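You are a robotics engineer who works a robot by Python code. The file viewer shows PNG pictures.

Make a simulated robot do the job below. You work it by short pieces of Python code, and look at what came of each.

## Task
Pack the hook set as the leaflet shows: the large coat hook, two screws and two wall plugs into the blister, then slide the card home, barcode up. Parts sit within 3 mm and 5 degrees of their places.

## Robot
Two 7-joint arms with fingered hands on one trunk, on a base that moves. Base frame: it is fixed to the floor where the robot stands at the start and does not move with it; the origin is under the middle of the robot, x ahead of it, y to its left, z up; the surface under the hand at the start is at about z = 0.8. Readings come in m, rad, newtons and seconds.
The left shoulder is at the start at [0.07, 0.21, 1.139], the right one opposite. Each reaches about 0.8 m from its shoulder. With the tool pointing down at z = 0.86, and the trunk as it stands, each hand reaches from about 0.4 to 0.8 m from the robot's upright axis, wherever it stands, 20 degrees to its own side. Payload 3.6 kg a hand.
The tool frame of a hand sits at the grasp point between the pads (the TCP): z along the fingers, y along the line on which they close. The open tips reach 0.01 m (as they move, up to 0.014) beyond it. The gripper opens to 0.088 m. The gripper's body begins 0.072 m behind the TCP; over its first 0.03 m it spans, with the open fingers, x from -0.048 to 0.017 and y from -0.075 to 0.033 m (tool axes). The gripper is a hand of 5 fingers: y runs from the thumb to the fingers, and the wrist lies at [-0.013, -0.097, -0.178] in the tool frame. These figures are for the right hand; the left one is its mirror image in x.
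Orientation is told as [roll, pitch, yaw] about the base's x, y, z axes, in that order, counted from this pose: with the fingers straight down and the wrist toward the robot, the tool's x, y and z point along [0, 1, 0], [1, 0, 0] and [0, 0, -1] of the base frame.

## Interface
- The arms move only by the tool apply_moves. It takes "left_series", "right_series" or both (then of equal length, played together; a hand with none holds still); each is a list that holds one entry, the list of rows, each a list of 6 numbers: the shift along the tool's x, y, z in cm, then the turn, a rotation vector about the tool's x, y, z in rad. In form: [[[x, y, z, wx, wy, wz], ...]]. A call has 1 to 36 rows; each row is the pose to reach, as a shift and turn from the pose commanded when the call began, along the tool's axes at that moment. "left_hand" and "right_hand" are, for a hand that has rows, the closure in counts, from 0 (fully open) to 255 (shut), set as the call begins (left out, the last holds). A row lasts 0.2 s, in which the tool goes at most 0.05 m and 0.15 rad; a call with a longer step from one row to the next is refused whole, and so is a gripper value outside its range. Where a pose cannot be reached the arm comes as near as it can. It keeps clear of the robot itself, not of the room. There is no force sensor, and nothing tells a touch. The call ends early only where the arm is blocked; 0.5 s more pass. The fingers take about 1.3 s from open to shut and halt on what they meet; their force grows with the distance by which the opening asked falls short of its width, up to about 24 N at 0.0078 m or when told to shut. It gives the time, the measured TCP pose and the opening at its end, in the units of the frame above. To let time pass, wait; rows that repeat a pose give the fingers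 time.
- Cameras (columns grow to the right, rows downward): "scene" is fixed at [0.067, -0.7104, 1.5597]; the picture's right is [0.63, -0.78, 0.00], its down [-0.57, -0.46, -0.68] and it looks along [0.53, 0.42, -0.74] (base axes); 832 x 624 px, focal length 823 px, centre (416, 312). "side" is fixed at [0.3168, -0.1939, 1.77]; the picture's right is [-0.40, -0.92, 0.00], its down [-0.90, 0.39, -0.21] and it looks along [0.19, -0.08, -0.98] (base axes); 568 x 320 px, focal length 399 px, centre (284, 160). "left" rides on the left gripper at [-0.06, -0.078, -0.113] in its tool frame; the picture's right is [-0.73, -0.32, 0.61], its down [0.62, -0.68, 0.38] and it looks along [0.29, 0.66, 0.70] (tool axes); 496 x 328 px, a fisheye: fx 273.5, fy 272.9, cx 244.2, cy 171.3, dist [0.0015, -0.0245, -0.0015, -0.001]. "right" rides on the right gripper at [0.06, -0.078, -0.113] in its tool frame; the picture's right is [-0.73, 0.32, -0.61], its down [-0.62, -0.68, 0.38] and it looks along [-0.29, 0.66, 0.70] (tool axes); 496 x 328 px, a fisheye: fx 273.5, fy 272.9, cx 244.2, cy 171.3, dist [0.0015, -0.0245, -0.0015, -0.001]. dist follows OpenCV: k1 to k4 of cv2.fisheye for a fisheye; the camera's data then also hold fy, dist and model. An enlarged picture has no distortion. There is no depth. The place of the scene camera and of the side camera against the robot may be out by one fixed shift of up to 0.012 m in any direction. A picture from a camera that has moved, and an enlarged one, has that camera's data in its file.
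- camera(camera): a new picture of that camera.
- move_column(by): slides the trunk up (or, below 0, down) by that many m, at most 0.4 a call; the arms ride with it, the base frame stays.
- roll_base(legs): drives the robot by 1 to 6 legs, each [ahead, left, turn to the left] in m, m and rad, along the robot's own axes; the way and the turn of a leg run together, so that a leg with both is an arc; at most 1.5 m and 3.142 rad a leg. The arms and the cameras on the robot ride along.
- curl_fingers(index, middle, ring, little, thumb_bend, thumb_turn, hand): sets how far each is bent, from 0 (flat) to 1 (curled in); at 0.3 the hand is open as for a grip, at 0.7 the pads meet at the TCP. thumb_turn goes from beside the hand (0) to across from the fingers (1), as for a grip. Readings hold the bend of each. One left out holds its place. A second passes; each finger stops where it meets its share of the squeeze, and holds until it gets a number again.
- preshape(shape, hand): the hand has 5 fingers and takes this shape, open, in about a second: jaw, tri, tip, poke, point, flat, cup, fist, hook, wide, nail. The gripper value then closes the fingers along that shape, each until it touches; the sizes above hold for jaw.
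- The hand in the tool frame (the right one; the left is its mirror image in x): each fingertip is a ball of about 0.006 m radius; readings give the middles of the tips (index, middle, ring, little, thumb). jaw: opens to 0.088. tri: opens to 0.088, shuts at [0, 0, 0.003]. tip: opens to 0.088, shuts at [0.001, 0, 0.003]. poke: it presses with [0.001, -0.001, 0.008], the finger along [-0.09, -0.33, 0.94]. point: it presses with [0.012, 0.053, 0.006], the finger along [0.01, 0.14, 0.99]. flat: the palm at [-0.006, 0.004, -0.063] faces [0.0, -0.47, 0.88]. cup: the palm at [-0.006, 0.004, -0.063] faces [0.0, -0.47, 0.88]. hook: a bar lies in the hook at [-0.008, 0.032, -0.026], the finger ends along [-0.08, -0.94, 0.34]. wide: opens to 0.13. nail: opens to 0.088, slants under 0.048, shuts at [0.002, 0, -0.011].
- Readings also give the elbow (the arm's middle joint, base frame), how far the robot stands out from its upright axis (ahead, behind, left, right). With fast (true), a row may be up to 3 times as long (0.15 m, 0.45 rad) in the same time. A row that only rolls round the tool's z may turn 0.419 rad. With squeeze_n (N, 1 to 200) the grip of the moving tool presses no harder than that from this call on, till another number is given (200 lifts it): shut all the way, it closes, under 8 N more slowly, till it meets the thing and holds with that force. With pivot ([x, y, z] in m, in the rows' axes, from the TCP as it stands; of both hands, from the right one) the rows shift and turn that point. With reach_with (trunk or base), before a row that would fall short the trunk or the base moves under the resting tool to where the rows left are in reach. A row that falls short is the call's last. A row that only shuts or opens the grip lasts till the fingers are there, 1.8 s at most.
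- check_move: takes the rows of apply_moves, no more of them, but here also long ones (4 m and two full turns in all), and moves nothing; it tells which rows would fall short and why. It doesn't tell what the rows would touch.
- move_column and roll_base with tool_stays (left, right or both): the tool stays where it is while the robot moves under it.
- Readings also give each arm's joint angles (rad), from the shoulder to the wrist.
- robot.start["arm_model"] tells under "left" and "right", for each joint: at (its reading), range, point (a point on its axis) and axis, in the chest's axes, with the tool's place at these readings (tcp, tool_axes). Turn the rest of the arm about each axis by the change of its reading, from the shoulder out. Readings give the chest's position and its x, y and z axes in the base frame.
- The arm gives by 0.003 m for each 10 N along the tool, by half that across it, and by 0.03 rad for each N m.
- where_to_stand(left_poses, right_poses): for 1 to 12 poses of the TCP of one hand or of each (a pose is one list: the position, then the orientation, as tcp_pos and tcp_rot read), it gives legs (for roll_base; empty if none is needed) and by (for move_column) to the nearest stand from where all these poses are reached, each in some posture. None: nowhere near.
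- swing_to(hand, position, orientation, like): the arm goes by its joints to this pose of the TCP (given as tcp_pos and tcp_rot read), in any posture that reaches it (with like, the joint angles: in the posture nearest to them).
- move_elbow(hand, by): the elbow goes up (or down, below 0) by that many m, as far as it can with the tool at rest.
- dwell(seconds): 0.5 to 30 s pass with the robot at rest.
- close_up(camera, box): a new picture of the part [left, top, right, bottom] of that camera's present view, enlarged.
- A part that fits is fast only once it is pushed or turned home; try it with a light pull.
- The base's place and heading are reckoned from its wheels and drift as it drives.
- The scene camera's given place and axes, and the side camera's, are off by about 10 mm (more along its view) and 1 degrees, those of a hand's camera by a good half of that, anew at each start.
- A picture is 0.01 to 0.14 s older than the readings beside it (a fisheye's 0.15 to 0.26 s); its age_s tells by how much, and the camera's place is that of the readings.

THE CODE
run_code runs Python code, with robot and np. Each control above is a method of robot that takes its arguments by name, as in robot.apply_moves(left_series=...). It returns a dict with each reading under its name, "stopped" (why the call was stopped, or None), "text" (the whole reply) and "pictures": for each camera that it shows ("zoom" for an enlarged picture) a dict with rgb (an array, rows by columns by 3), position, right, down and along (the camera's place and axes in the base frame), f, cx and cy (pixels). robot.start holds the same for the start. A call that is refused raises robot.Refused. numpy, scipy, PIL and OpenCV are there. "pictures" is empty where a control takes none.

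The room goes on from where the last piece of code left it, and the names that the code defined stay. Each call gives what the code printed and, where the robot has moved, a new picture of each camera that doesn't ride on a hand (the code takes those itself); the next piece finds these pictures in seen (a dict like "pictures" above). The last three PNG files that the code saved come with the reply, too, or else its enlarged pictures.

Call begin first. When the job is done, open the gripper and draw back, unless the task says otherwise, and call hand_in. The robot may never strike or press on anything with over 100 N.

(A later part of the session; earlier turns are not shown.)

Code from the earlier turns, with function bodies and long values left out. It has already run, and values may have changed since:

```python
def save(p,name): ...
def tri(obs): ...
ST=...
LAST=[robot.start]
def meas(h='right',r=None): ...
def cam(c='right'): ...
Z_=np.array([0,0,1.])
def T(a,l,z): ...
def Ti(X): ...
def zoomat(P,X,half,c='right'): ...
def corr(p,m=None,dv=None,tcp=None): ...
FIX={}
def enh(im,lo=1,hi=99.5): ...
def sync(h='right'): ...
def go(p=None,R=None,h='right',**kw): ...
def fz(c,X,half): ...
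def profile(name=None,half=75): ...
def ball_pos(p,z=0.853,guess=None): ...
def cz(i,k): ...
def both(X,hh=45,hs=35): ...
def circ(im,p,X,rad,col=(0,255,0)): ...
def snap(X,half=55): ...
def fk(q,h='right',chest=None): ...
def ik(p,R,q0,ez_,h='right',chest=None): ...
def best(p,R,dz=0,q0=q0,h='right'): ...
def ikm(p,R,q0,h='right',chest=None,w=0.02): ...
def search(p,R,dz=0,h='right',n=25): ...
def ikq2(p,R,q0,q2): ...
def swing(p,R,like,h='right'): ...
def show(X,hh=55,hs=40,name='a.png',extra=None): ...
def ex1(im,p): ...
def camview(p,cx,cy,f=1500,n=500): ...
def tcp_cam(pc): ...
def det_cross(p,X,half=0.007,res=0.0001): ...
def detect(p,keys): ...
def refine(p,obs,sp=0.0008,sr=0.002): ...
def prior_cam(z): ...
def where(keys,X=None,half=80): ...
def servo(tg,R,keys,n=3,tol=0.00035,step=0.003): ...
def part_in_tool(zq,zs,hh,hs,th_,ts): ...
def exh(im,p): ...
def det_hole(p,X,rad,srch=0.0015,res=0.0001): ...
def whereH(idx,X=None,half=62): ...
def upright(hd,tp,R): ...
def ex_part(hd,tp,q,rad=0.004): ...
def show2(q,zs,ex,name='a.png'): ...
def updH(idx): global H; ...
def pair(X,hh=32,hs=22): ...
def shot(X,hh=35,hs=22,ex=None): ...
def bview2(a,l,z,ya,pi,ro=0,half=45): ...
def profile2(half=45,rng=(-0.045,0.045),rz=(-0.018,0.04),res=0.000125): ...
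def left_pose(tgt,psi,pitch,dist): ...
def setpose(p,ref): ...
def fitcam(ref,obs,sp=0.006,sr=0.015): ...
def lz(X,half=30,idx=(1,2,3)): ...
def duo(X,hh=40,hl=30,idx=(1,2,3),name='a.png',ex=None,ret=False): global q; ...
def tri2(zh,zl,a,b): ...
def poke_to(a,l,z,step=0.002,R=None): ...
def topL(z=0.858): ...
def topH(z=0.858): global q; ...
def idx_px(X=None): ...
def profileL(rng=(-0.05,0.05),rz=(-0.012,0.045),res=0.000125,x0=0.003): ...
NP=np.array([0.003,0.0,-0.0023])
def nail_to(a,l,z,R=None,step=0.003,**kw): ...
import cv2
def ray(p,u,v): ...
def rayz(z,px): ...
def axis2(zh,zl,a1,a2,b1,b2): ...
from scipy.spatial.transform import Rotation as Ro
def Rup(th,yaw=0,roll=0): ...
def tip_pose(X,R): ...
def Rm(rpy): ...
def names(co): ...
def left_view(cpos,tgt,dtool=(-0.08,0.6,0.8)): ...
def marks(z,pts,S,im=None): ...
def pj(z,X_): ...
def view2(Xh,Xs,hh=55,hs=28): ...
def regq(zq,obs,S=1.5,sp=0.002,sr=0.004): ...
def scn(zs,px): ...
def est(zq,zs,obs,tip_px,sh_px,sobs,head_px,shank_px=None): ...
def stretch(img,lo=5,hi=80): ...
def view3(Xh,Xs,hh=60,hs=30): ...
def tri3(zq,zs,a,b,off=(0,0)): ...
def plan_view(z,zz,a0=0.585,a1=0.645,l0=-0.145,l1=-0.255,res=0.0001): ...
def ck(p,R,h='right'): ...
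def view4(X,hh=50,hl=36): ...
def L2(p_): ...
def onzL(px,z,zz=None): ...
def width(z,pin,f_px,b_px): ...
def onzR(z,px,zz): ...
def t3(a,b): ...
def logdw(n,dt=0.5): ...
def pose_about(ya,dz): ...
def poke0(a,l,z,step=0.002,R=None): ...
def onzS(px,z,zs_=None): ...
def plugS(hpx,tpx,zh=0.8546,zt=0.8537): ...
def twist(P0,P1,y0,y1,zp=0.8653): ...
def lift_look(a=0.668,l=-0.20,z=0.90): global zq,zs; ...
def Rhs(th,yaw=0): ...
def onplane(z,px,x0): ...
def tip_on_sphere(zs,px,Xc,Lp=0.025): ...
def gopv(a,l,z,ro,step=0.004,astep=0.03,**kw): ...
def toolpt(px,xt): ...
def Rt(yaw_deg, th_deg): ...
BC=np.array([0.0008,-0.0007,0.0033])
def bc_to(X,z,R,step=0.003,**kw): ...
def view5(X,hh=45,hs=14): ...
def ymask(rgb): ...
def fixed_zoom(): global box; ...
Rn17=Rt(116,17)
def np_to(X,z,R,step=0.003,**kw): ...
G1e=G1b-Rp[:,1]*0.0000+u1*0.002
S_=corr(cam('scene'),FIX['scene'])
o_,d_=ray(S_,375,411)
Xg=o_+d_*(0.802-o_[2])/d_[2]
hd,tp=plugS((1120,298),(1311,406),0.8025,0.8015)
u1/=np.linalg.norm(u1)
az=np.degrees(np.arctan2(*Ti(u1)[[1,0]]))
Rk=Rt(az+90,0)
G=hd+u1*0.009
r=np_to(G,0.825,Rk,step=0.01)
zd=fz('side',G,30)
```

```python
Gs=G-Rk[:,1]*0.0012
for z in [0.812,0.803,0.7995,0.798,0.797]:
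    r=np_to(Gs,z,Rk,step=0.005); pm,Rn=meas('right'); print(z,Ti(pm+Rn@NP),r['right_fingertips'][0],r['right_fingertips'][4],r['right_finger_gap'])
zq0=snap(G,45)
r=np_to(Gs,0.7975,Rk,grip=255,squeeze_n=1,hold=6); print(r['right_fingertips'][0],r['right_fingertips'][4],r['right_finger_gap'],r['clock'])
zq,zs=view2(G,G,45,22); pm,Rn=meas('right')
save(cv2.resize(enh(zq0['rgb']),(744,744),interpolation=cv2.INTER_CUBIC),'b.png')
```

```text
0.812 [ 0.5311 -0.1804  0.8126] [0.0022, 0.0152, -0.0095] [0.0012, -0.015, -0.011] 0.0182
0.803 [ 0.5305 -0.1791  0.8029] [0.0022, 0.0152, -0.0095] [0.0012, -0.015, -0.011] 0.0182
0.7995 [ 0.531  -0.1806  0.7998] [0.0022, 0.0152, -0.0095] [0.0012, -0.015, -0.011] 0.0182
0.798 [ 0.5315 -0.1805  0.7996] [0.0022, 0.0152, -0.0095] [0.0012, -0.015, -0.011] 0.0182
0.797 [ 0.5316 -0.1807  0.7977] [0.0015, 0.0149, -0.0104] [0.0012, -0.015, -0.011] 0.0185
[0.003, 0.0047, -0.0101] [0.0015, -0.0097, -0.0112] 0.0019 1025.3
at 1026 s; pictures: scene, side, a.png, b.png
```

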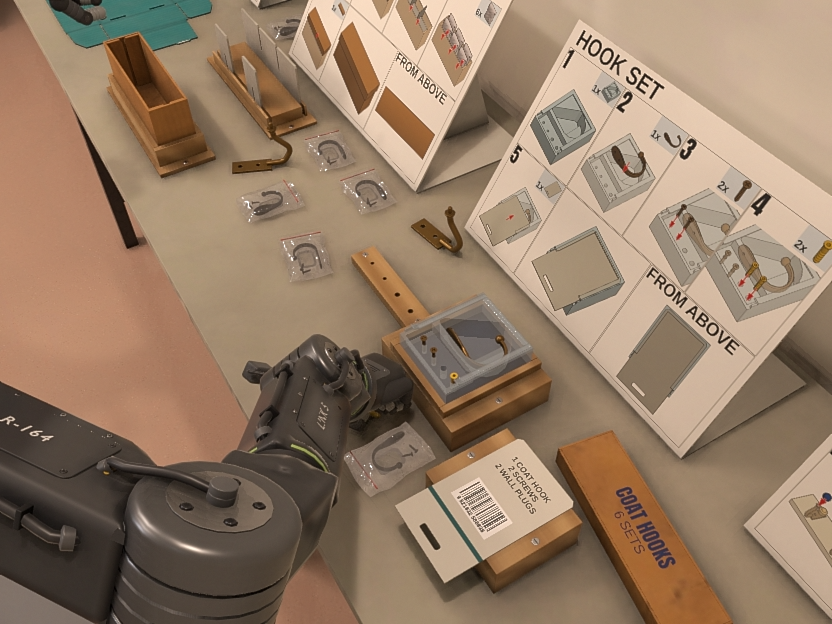

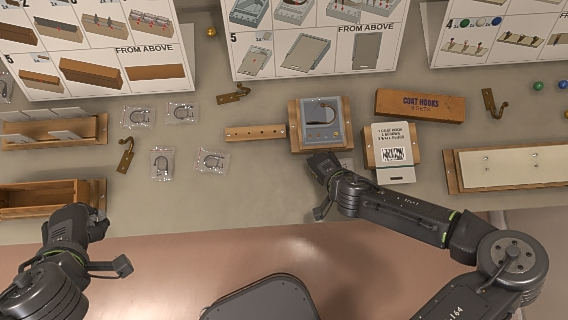

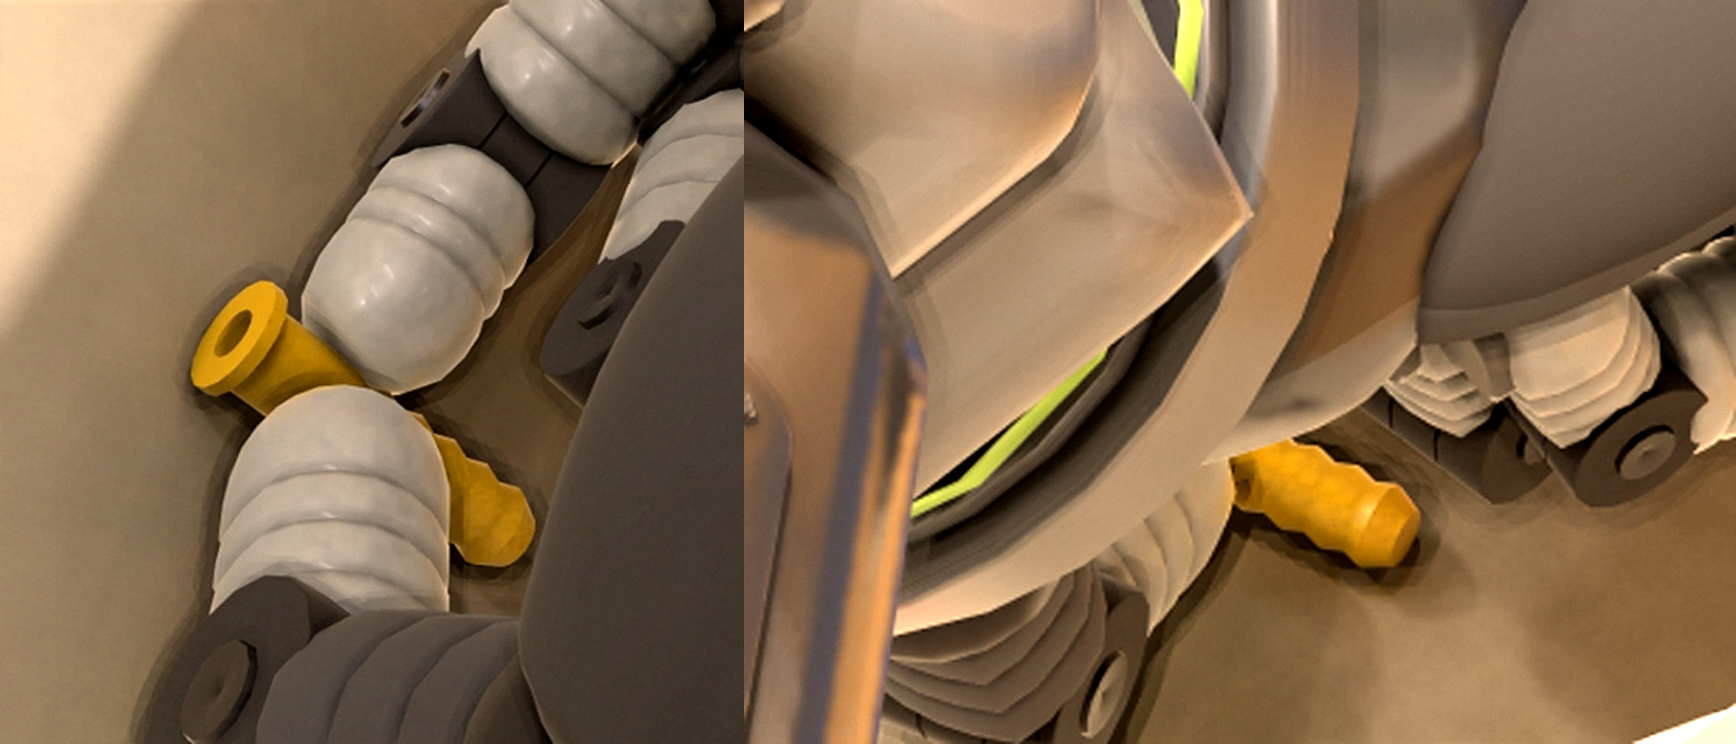

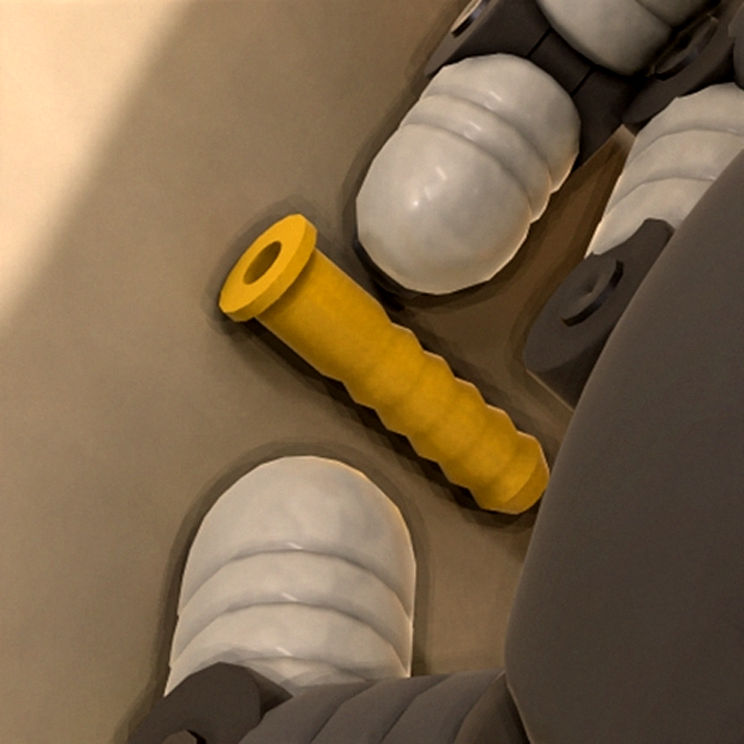

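```python
Xc=onzR(zq,(234,333),0.8025); Xt=onzR(zq,(515,545),0.8017); Xt2,e=tri3(zq,zs,(515,545),(1404,537))
tc=Rn.T@(Xc-pm); tt_=Rn.T@(Xt-pm); print(tc*1e3,tt_*1e3,np.linalg.norm(Xc-Xt),Ti(Xt2),Ti(Xt),e)
skew=np.degrees(np.arctan2(-(tt_-tc)[1],-(tt_-tc)[0])); print('skew',skew)
CN=T(0.6261,0.0369,0.8112); uC=T(np.cos(np.pi/4),-np.sin(np.pi/4),0)
# choose yaw so that the plug points along uC
best_=min(np.arange(20,70,0.5),key=lambda y_:-(Rt(y_,0)@(tt_-tc))@uC); Rc_=Rt(best_,0); print('yaw',best_)
pC=CN-uC*0.0065-Rc_@tc; pC[2]=0.8112+0.0002-(Rc_@NP)[2]
print(Ti(pC),ck(pC+[0,0,0.02],Rc_))
p0=ST['right']['p'].copy()
def path(way,h='right',**kw):
    # way: list of (p,R,step,astep); one call
    p_s,R_s=ST[h]['p'].copy(),ST[h]['R'].copy(); rows=[]; pa,Ra=p_s,R_s
    for p_,R1,st,ast in way:
        rv=Ro.from_matrix(Ra.T@R1).as_rotvec(); n=max(1,int(np.ceil(max(np.linalg.norm(p_-pa)/st,np.linalg.norm(rv)/ast))))
        for i_ in range(1,n+1):
            pp=pa+(p_-pa)*i_/n; Rr=Ra@Ro.from_rotvec(rv*i_/n).as_matrix()
            rows.append([float(x) for x in np.concatenate([R_s.T@(pp-p_s)*100,Ro.from_matrix(R_s.T@Rr).as_rotvec()])])
        pa,Ra=p_,R1
    r=robot.apply_moves(**{h+'_series':[rows]},**kw); LAST[0]=r
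    if r['stopped']: print('STOPPED',r['stopped'],r['text'][:300]); sync(h)
    else:
        ST[h]['p'],ST[h]['R']=pa,Ra
        pm_,Rn_=meas(h)
        if np.linalg.norm(pm_-pa)>0.006: print('!! off',r['text'][:300]); sync(h)
    return r
r=path([(p0+T(-0.001,0,0.004),Rk,0.002,0.1),(p0+T(-0.006,0,0.028),Rk,0.008,0.1),(T(0.535,-0.06,0.828),Rt(35,0),0.025,0.1),(pC+[0,0,0.016],Rc_,0.022,0.1),(pC+[0,0,0.004],Rc_,0.005,0.1)])
print(r['clock'],r['right_finger_gap'],r['right_fingertips'][0],r['right_fingertips'][4])
pm,Rn=meas('right'); print(Ti(pm-pC)*1e3)
zq=corr(zoomat(corr(cam()),CN,45)); save(cv2.resize(enh(zq['rgb']),(744,744),interpolation=cv2.INTER_CUBIC),'a.png')
```

```text
[12.9402 -2.5494 -6.7794] [-11.7316  -1.3133  -6.0078] 0.024714760637562883 [ 0.5373 -0.1946  0.801 ] [ 0.5369 -0.1944  0.8017] [0.26, 0.26]
skew -2.868031996269875
yaw 42.0
[0.6321 0.0336 0.8091] ok
1030.7 0.0005 [0.0035, 0.0033, -0.0107] [0.0024, -0.0092, -0.0113]
[0.4114 0.4167 4.3   ]
at 1031 s; pictures: scene, side, a.png
```

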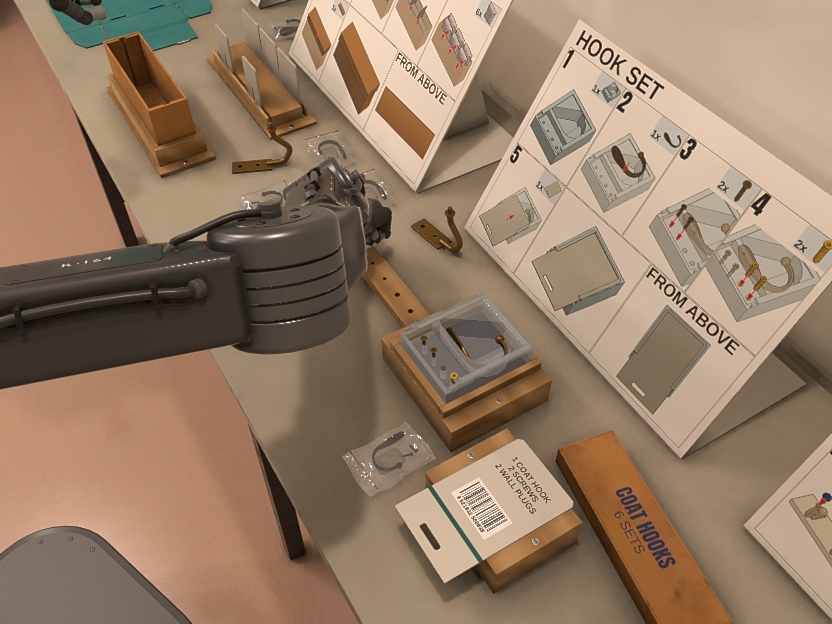

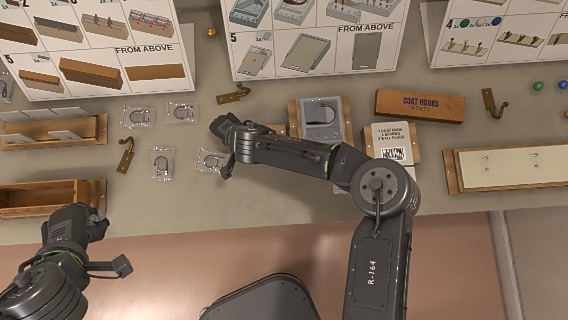

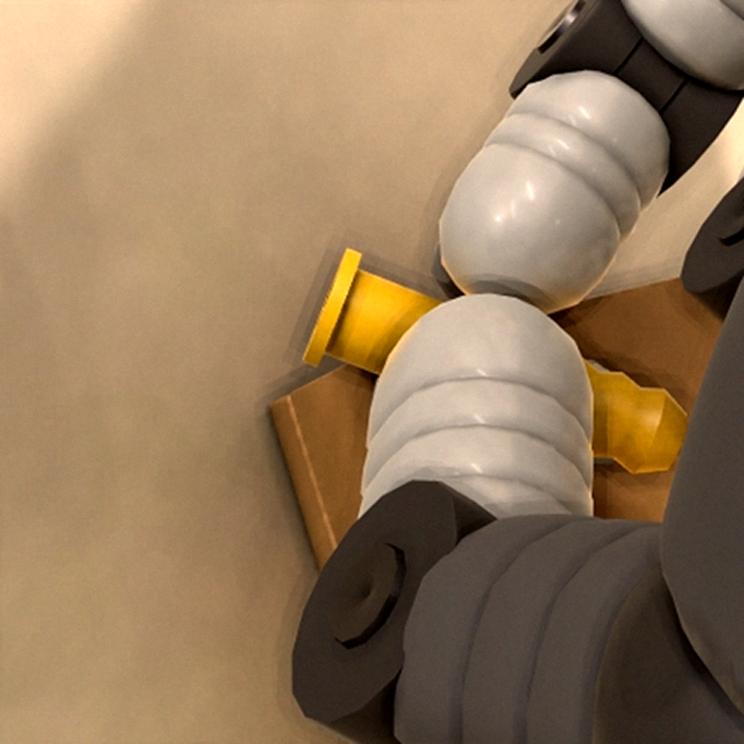

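```python
r=go(pC+[0,0,0.001],Rc_,step=0.001,quiet=True); print(r['clock'],r['right_finger_gap'],r['right_fingertips'][0],r['right_fingertips'][4])
zq=snap(CN,45); pm,Rn=meas('right'); print(Ti(pm-pC)*1e3)
im=cv2.resize(enh(zq['rgb']),(744,744),interpolation=cv2.INTER_CUBIC)
for X_ in [CN,CN-[0,0,0.0127],CN-uC*0.0065+[0,0,0.003],CN+uC*0.0185+[0,0,0.003]]:
    cv2.circle(im,tuple(int(v) for v in pj(zq,X_)*1.5),4,(255,0,0),-1)
save(im,'a.png')
```

```text
1031.7 0.0006 [0.0035, 0.0033, -0.0107] [0.0019, -0.0098, -0.012]
[-1.4104 -0.1318  2.2   ]
at 1032 s; pictures: scene, side, a.png
```

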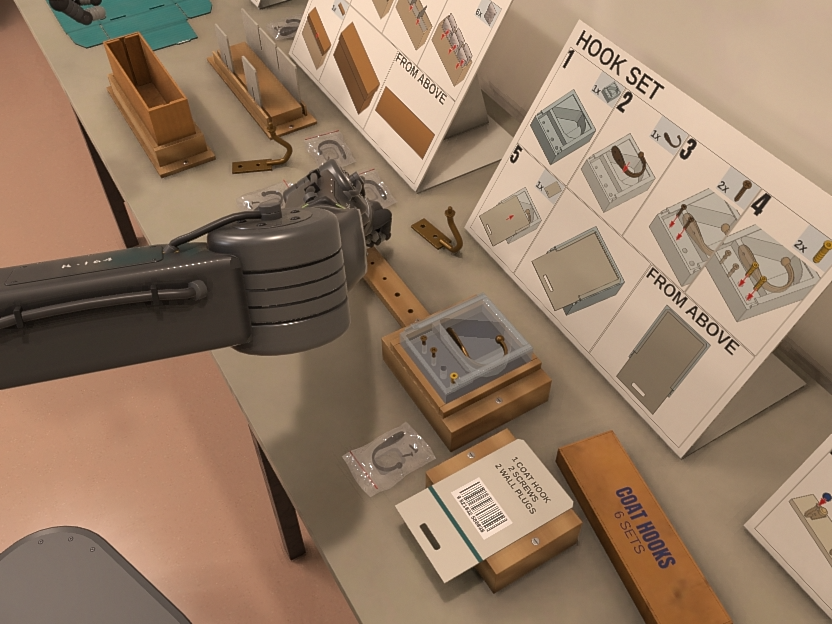

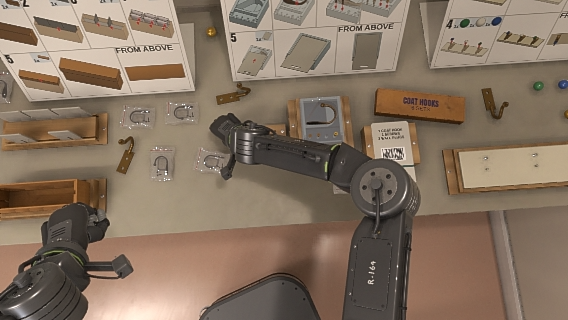

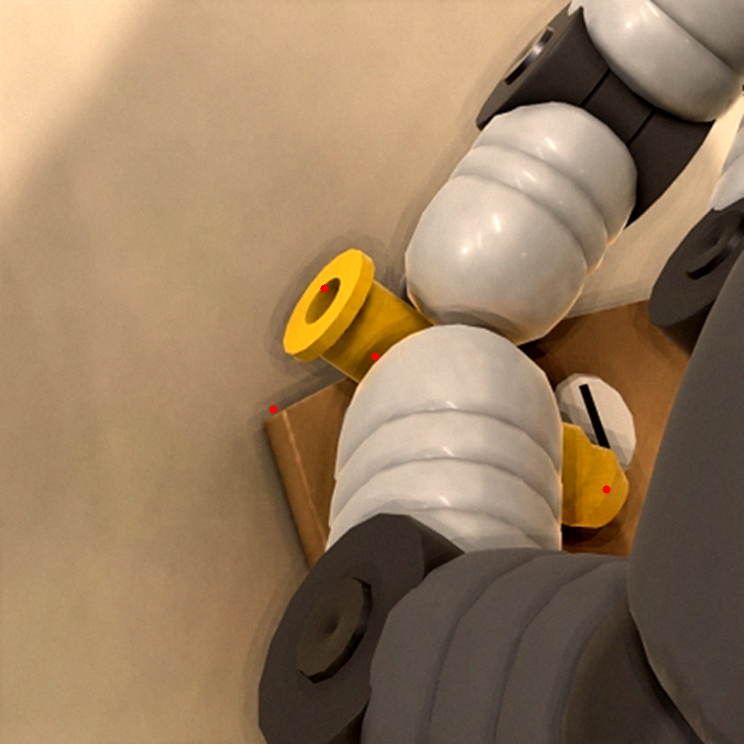

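```python
r=go(pC+[0,0,0.0005],Rc_,step=0.001,quiet=True)
r=go(None,None,grip=232,hold=3,quiet=True); print(r['right_finger_gap'])
z1=snap(CN,45)
r=go(None,None,grip=208,hold=2,quiet=True); print(r['right_finger_gap'])
r=go(pC+[0,0,0.02],Rc_,step=0.004,quiet=True)
z2=snap(CN,45)
save(np.hstack([cv2.resize(enh(z_['rgb']),(744,744),interpolation=cv2.INTER_CUBIC) for z_ in (z1,z2)]),'a.png')
```

```text
0.0083
0.0158
at 1038 s; pictures: scene, side, a.png
```

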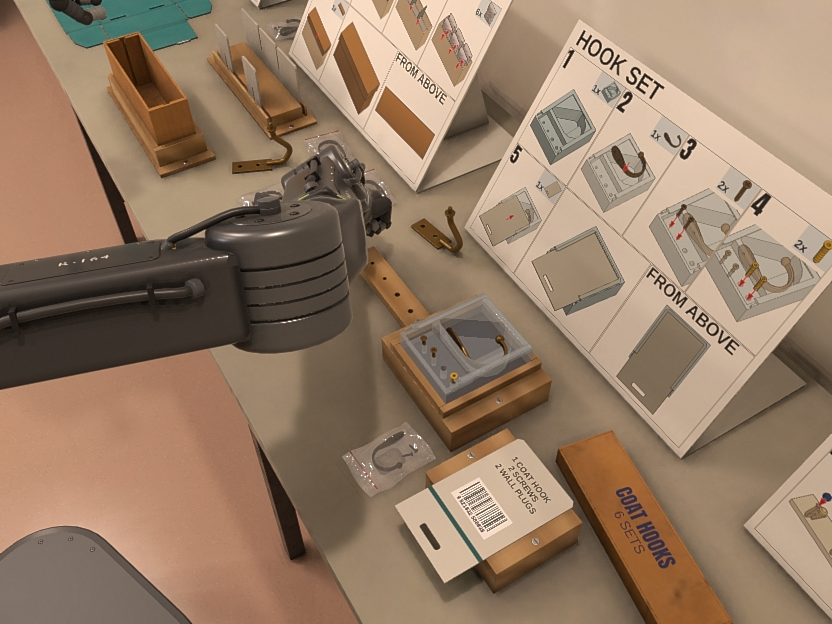

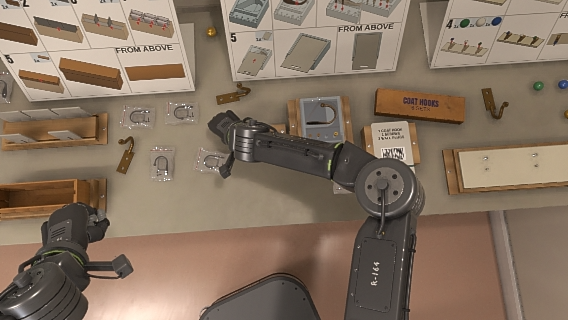

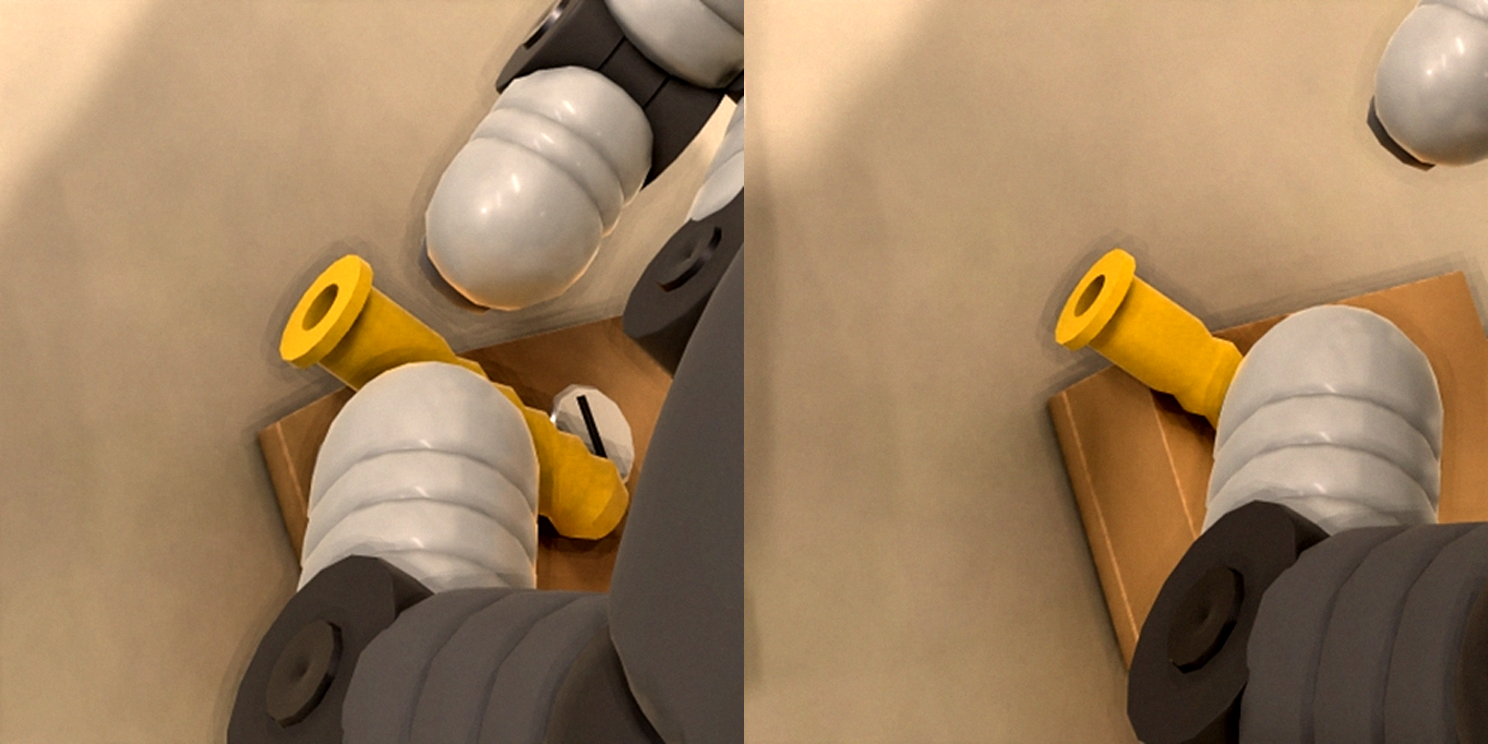

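```python
r=go(pC+[0,0,0.06],Rc_,step=0.015,quiet=True)
r=go(T(0.655,0.035,0.885),Rt(0,0),quiet=True)
LAST[0]=robot.preshape(shape='tip',hand='right')
r=go(None,None,grip=208,hold=3,quiet=True)
zq,zs=view2(CN,CN,40,20)
```

```text
at 1045 s; pictures: scene, side, a.png
```

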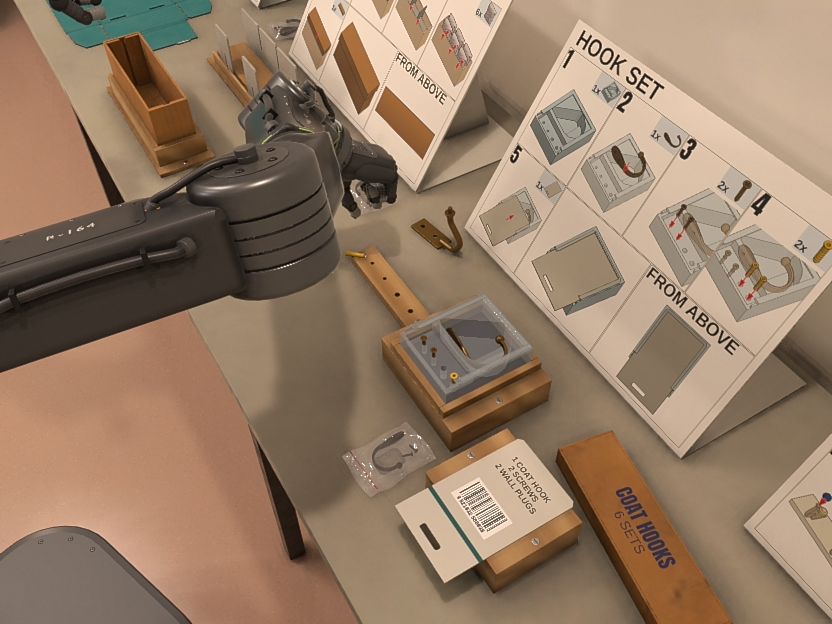

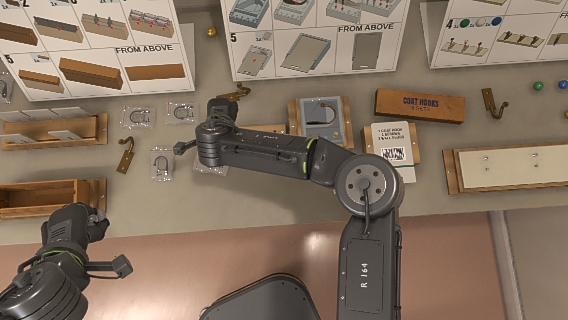

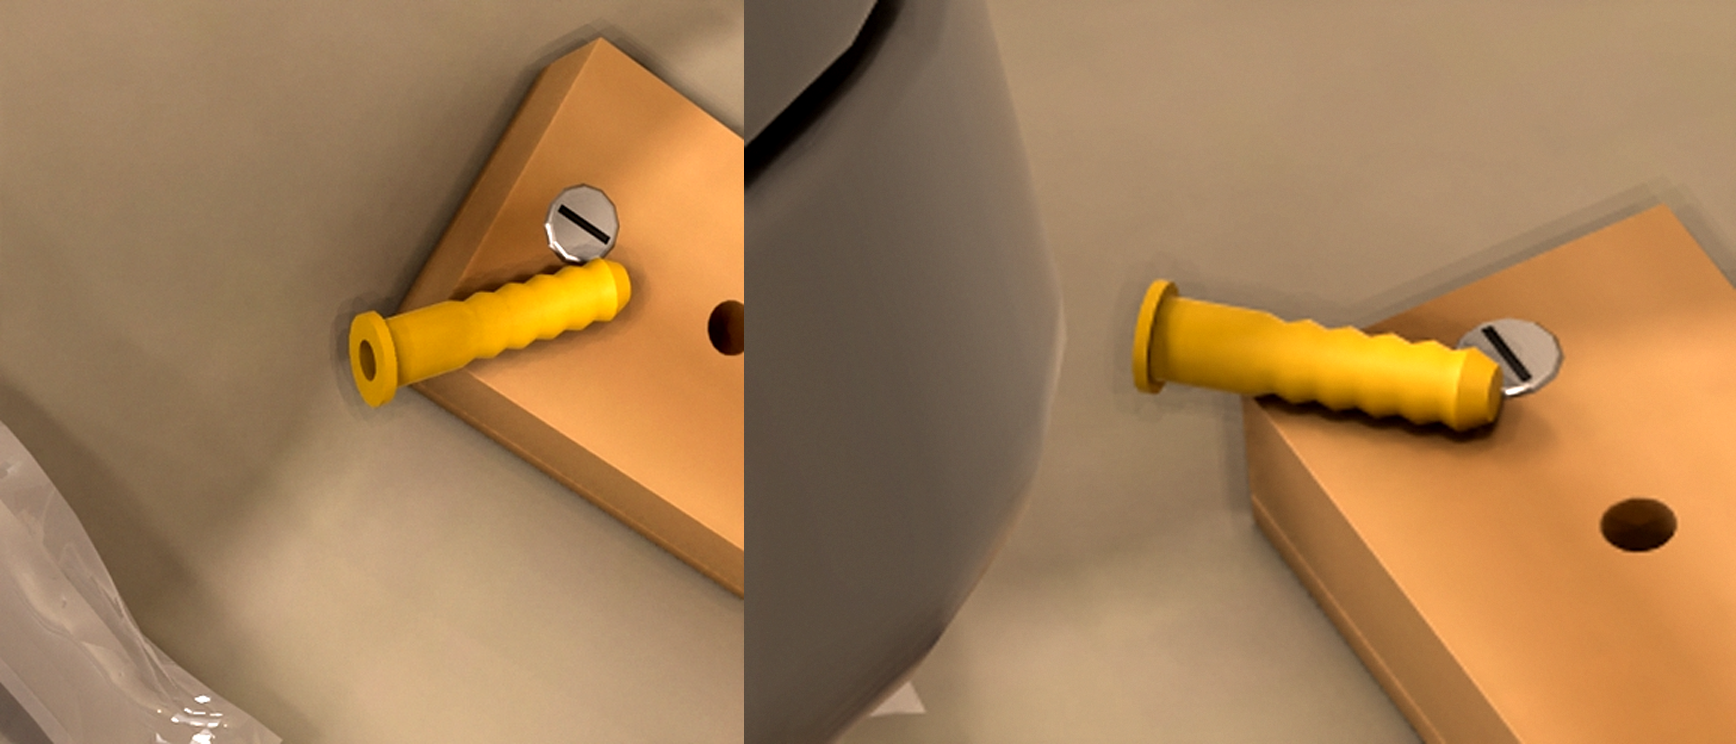

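```python
Xc,e1=tri3(zq,zs,(368,360),(1147,336)); Xt,e2=tri3(zq,zs,(622,286),(1493,392)); print(Ti(Xc),e1,Ti(Xt),e2)
hd,tp=plugS((1147,336),(1493,392),0.8142,0.8142)
print('corner',Ti(onzS((1243,397),0.8112)),Ti(onzS((1661,205),0.8112)))
u1=tp-hd; u1[2]=0; u1/=np.linalg.norm(u1); az=np.degrees(np.arctan2(*Ti(u1)[[1,0]]))
G=hd+u1*0.0035
for th in [40,48,55,60]:
    R1=Rt(az+90,-th); p1=G-R1@BC
    q_,e_,m_,el=ikm(p1,R1,np.array(LAST[0]['right_joint angles']))
    print(th,ck(p1,R1)[:200],q_.round(2),round(e_,4),'cam',Ti(p1+R1@np.array([0.06,-0.078,-0.113])).round(3),'elbow',Ti(el).round(3))
```

```text
[0.6209 0.0401 0.8156] [0.32, 0.32] [0.6385 0.0222 0.8161] [0.22, 0.22]
head [621.1853  41.3703 814.2   ] tip [639.1448  23.9073 814.2   ] len 25.0 az -44.2
corner [0.6253 0.0353 0.8112] [0.6596 0.0368 0.8112]
40 ok [ 1.56  0.49 -2.18  1.66  0.44 -1.13  1.07] 0.0 cam [0.484 0.067 0.865] elbow [ 0.445 -0.192  1.131]
48 ok [ 1.56  0.41 -2.25  1.64  0.4  -1.24  1.1 ] 0.0001 cam [0.479 0.071 0.848] elbow [ 0.446 -0.168  1.131]
55 ok [ 1.56  0.33 -2.31  1.62  0.37 -1.33  1.12] 0.0001 cam [0.477 0.074 0.832] elbow [ 0.444 -0.147  1.128]
60 ok [ 1.55  0.28 -2.35  1.59  0.36 -1.39  1.12] 0.0002 cam [0.476 0.074 0.821] elbow [ 0.442 -0.132  1.124]
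at 1045 s; pictures: scene, side
```

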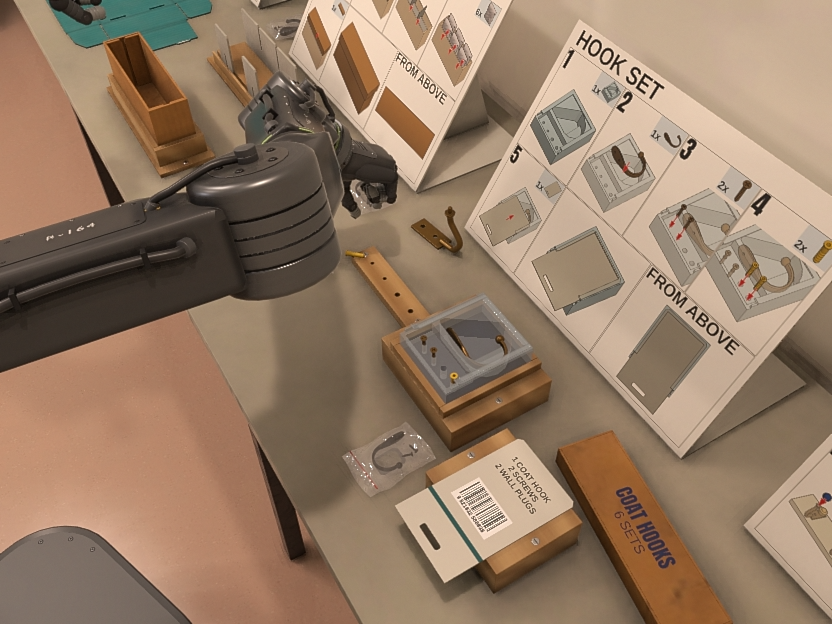

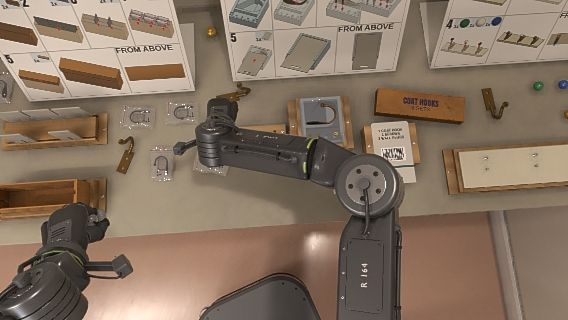

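```python
HD1=0.5*(hd+Xc); TP1=0.5*(tp+Xt); G=HD1+u1*0.0035
Rq=Rt(az+90,-52)
r=bc_to(G,0.885,Rt(az+90,-15),step=0.02)
r=bc_to(G,0.865,Rq,step=0.02); print(r['right_joint angles'])
r=bc_to(G,0.84,Rq,step=0.008); print(r['right_joint angles'],r['right_finger_gap'])
zq,zd=view5(G+[0,0,0.008])
z3=fz('scene',T(0.50,0.06,0.84),70); save(cv2.resize(enh(z3['rgb']),(992,744),interpolation=cv2.INTER_CUBIC),'b.png')
```

```text
[1.672, 0.414, -2.243, 1.745, 0.454, -1.337, 1.044]
[1.609, 0.398, -2.251, 1.693, 0.408, -1.321, 1.07] 0.0173
at 1051 s; pictures: scene, side, a.png, b.png
```

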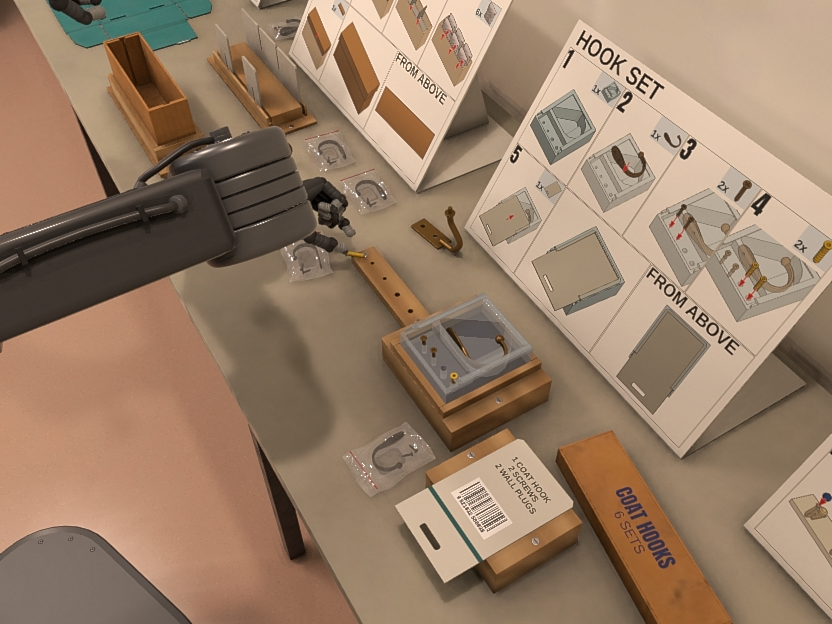

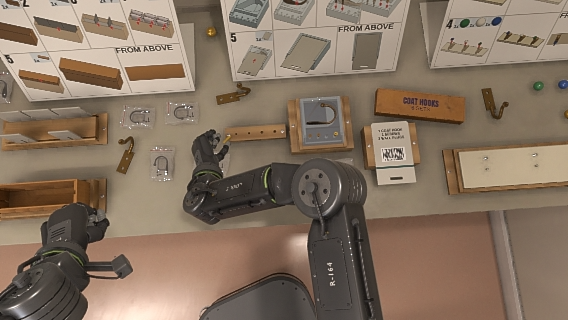

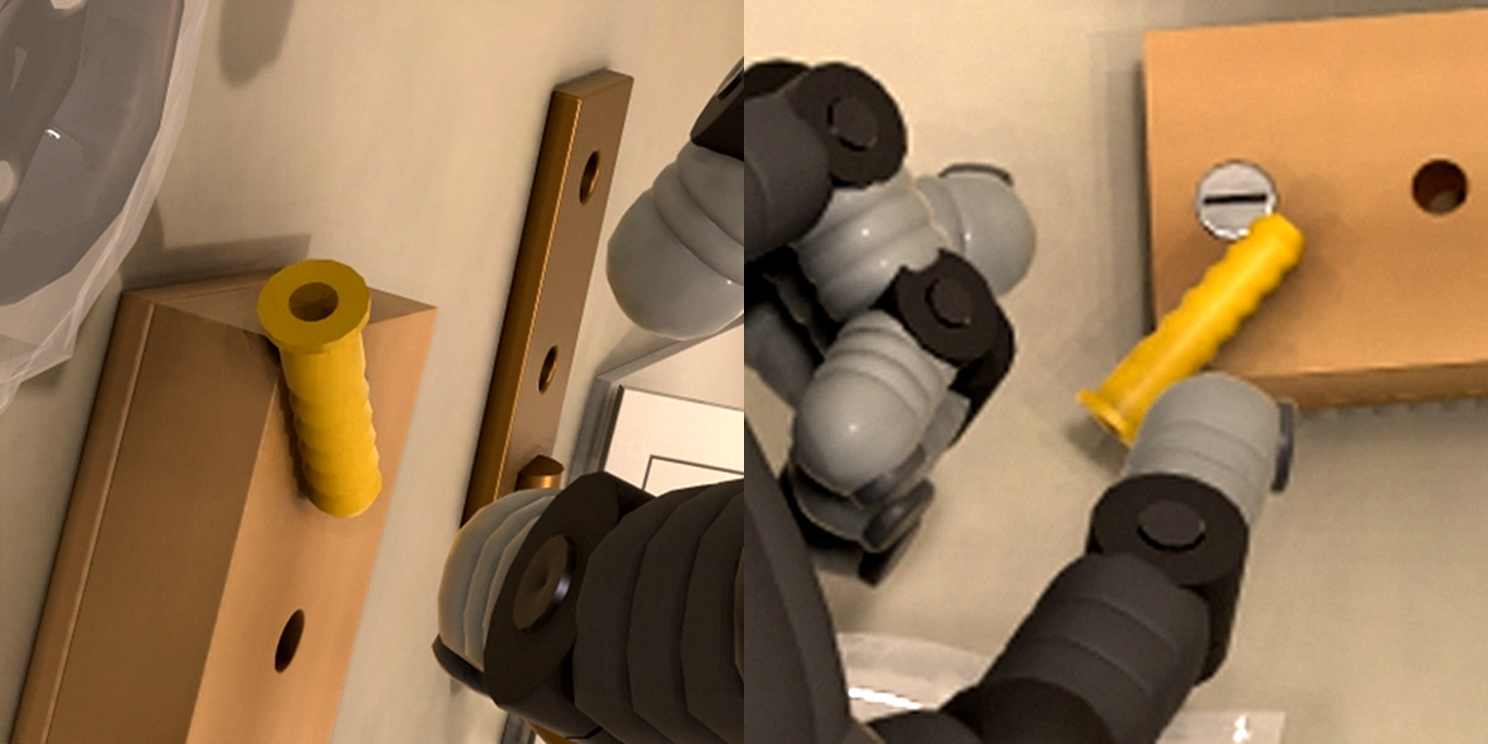

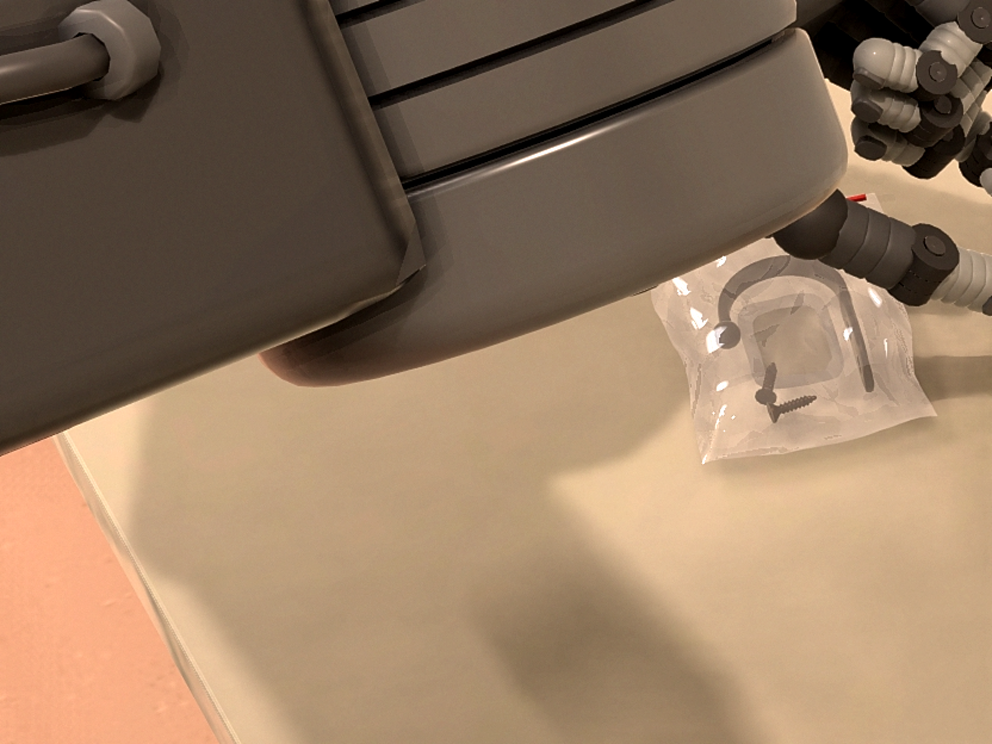

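```python
r=bc_to(G,0.8245,Rq,step=0.004); print(r['right_fingertips'])
zq,zd=view5(G+[0,0,0.004]); pm,Rn=meas('right')
zs=fz('scene',G+[0,0,0.004],20); save(cv2.resize(enh(zs['rgb']),(992,744),interpolation=cv2.INTER_CUBIC),'b.png')
print(Ti(pm+Rn@BC),Ti(G), pj(zq,HD1)*1.5,pj(zq,TP1)*1.5)
```

```text
[[-0.0005, 0.0146, 0.0024], [-0.0074, -0.0028, -0.0393], [-0.0214, -0.0061, -0.0471], [-0.0308, -0.0075, -0.0515], [-0.0001, -0.0154, 0.0034]]
[0.6228 0.0379 0.825 ] [0.6236 0.0383 0.8149] [322.9468 310.8721] [339.9633 508.3142]
at 1053 s; pictures: scene, side, a.png, b.png
```

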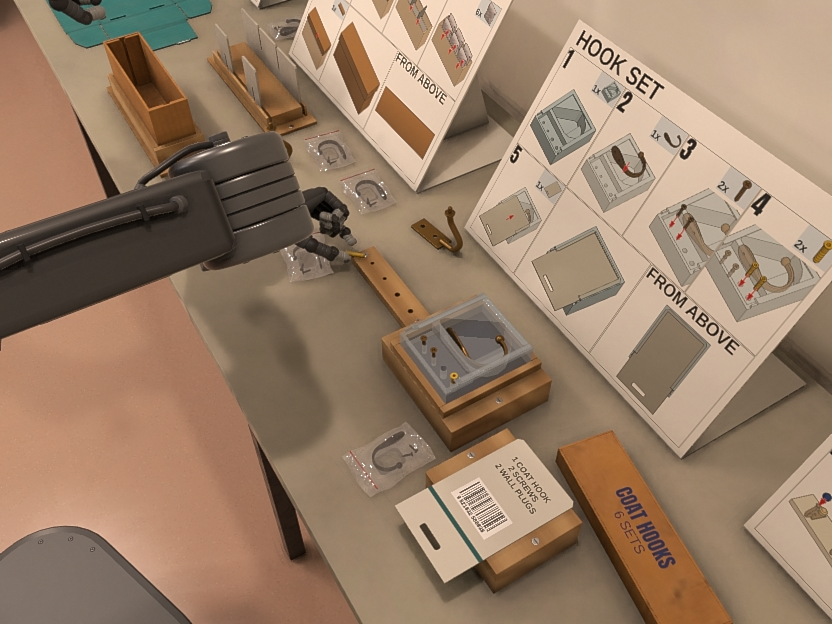

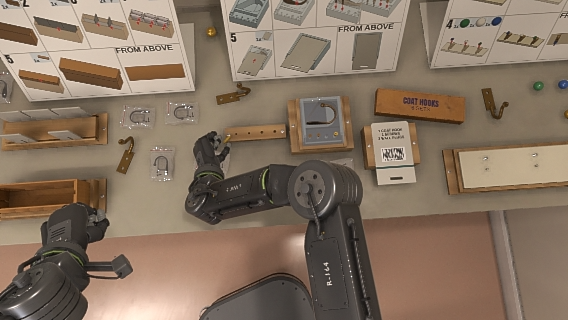

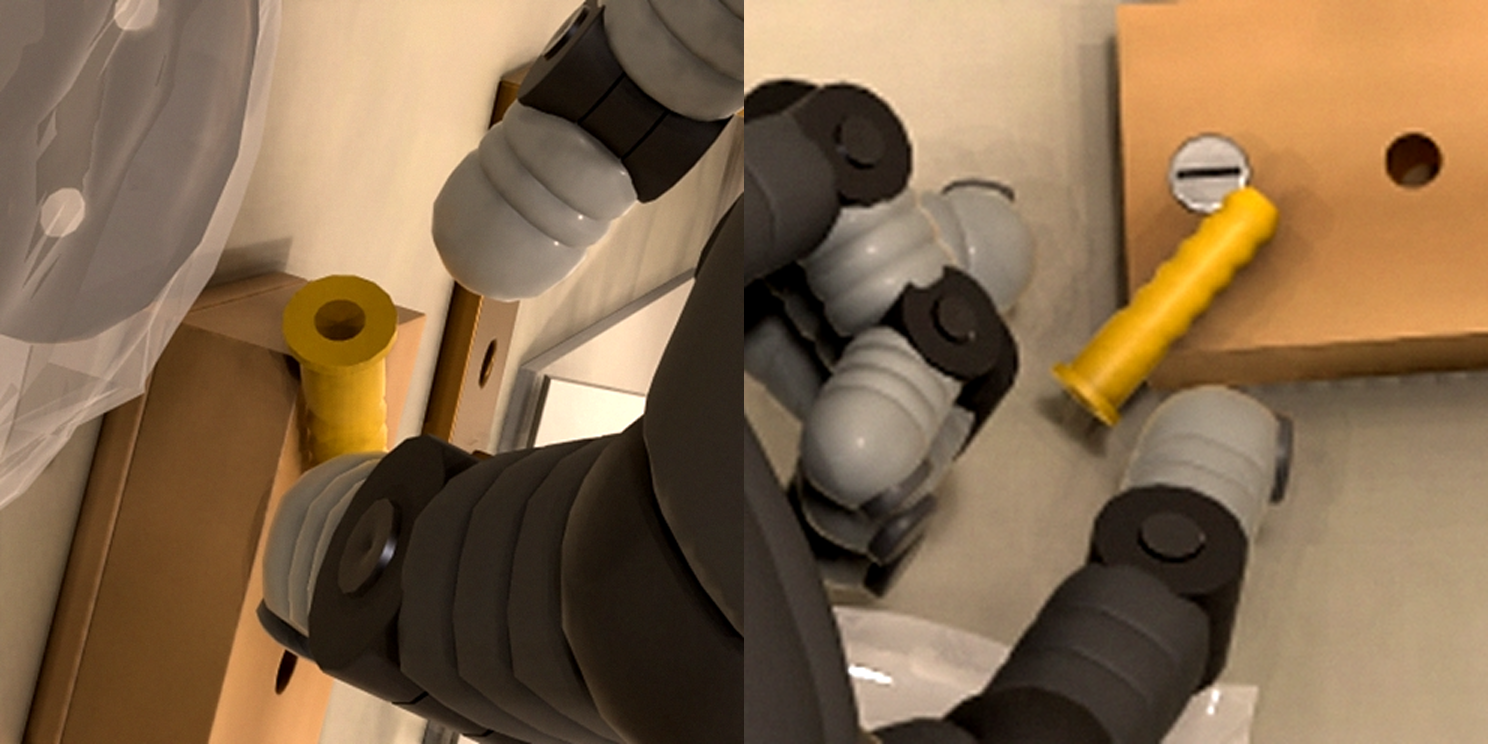

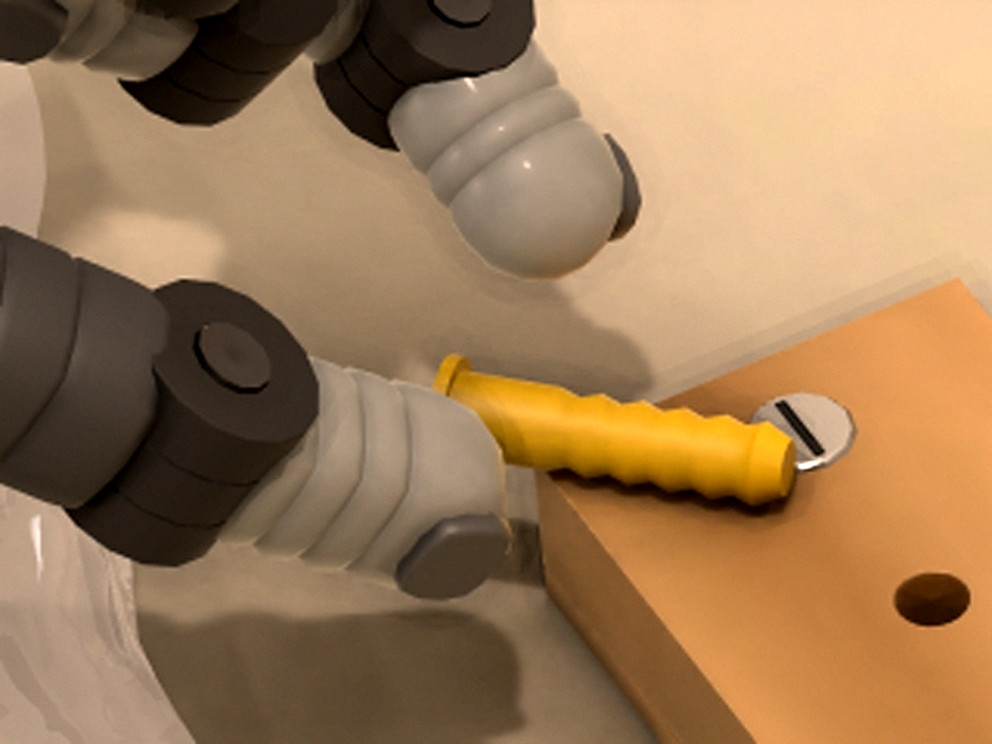

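```python
def sd(px): return (zd,(px[0]-744)*320/744+124,px[1]*320/744)
def sc(px): return (zs,px[0]*624/744,px[1]*624/744)
def rc(px): return (zq,px[0]/1.5,px[1]/1.5)
I_,e1=tri([sd((972,258)),sc((537,195))]); Th,e2=tri([sd((1210,452)),sc((420,476))]); C_,e3=tri([sd((1083,396)),sc((440,411))]); Tp,e4=tri([sd((1262,200)),sc((787,464))])
I2,e5=tri([sd((972,258)),rc((515,217))]); C2,e6=tri([sd((1083,396)),rc((339,320))])
print(Ti(I_),e1,Ti(Th),e2,Ti(C_),e3,Ti(Tp),e4)
v1=np.cross(Z_,u1); B3=np.array([u1,v1,Z_])
print('axial,lat,up: index',B3@(I_-C_)*1e3,'thumb',B3@(Th-C_)*1e3,'tip',B3@(Tp-C_)*1e3,'index2',B3@(I2-C2)*1e3,e5,e6)
ft=np.array(LAST[0]['right_fingertips']); print('kin',B3@(pm+Rn@ft[0]-HD1)*1e3,B3@(pm+Rn@ft[4]-HD1)*1e3)
```

```text
[0.6336 0.0496 0.8219] [0.21, 0.21] [0.6133 0.0285 0.8227] [0.15, 0.15] [0.6212 0.041  0.8146] [0.23, 0.23] [0.639  0.0235 0.8149] [0.03, 0.03]
axial,lat,up: index [ 2.8746 14.7812  7.3445] thumb [  3.0011 -14.5058   8.1577] tip [24.9301 -0.1797  0.2947] index2 [ 2.4101 14.437   7.8031] [0.05, 0.05] [0.14, 0.14]
kin [ 3.3381 14.4498 11.6931] [  3.866  -15.5504  10.7614]
at 1053 s; pictures: none, as the robot has not moved
```

```python
r=go(ST['right']['p']+u1*0.0005+[0,0,-0.0072],Rq,step=0.002,quiet=True,grip=216); print(r['right_finger_gap'])
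zq,zd=view5(G); pm,Rn=meas('right')
zs=fz('scene',G,20); save(cv2.resize(enh(zs['rgb']),(992,744),interpolation=cv2.INTER_CUBIC),'b.png')
```

```text
0.0138
at 1055 s; pictures: scene, side, a.png, b.png
```

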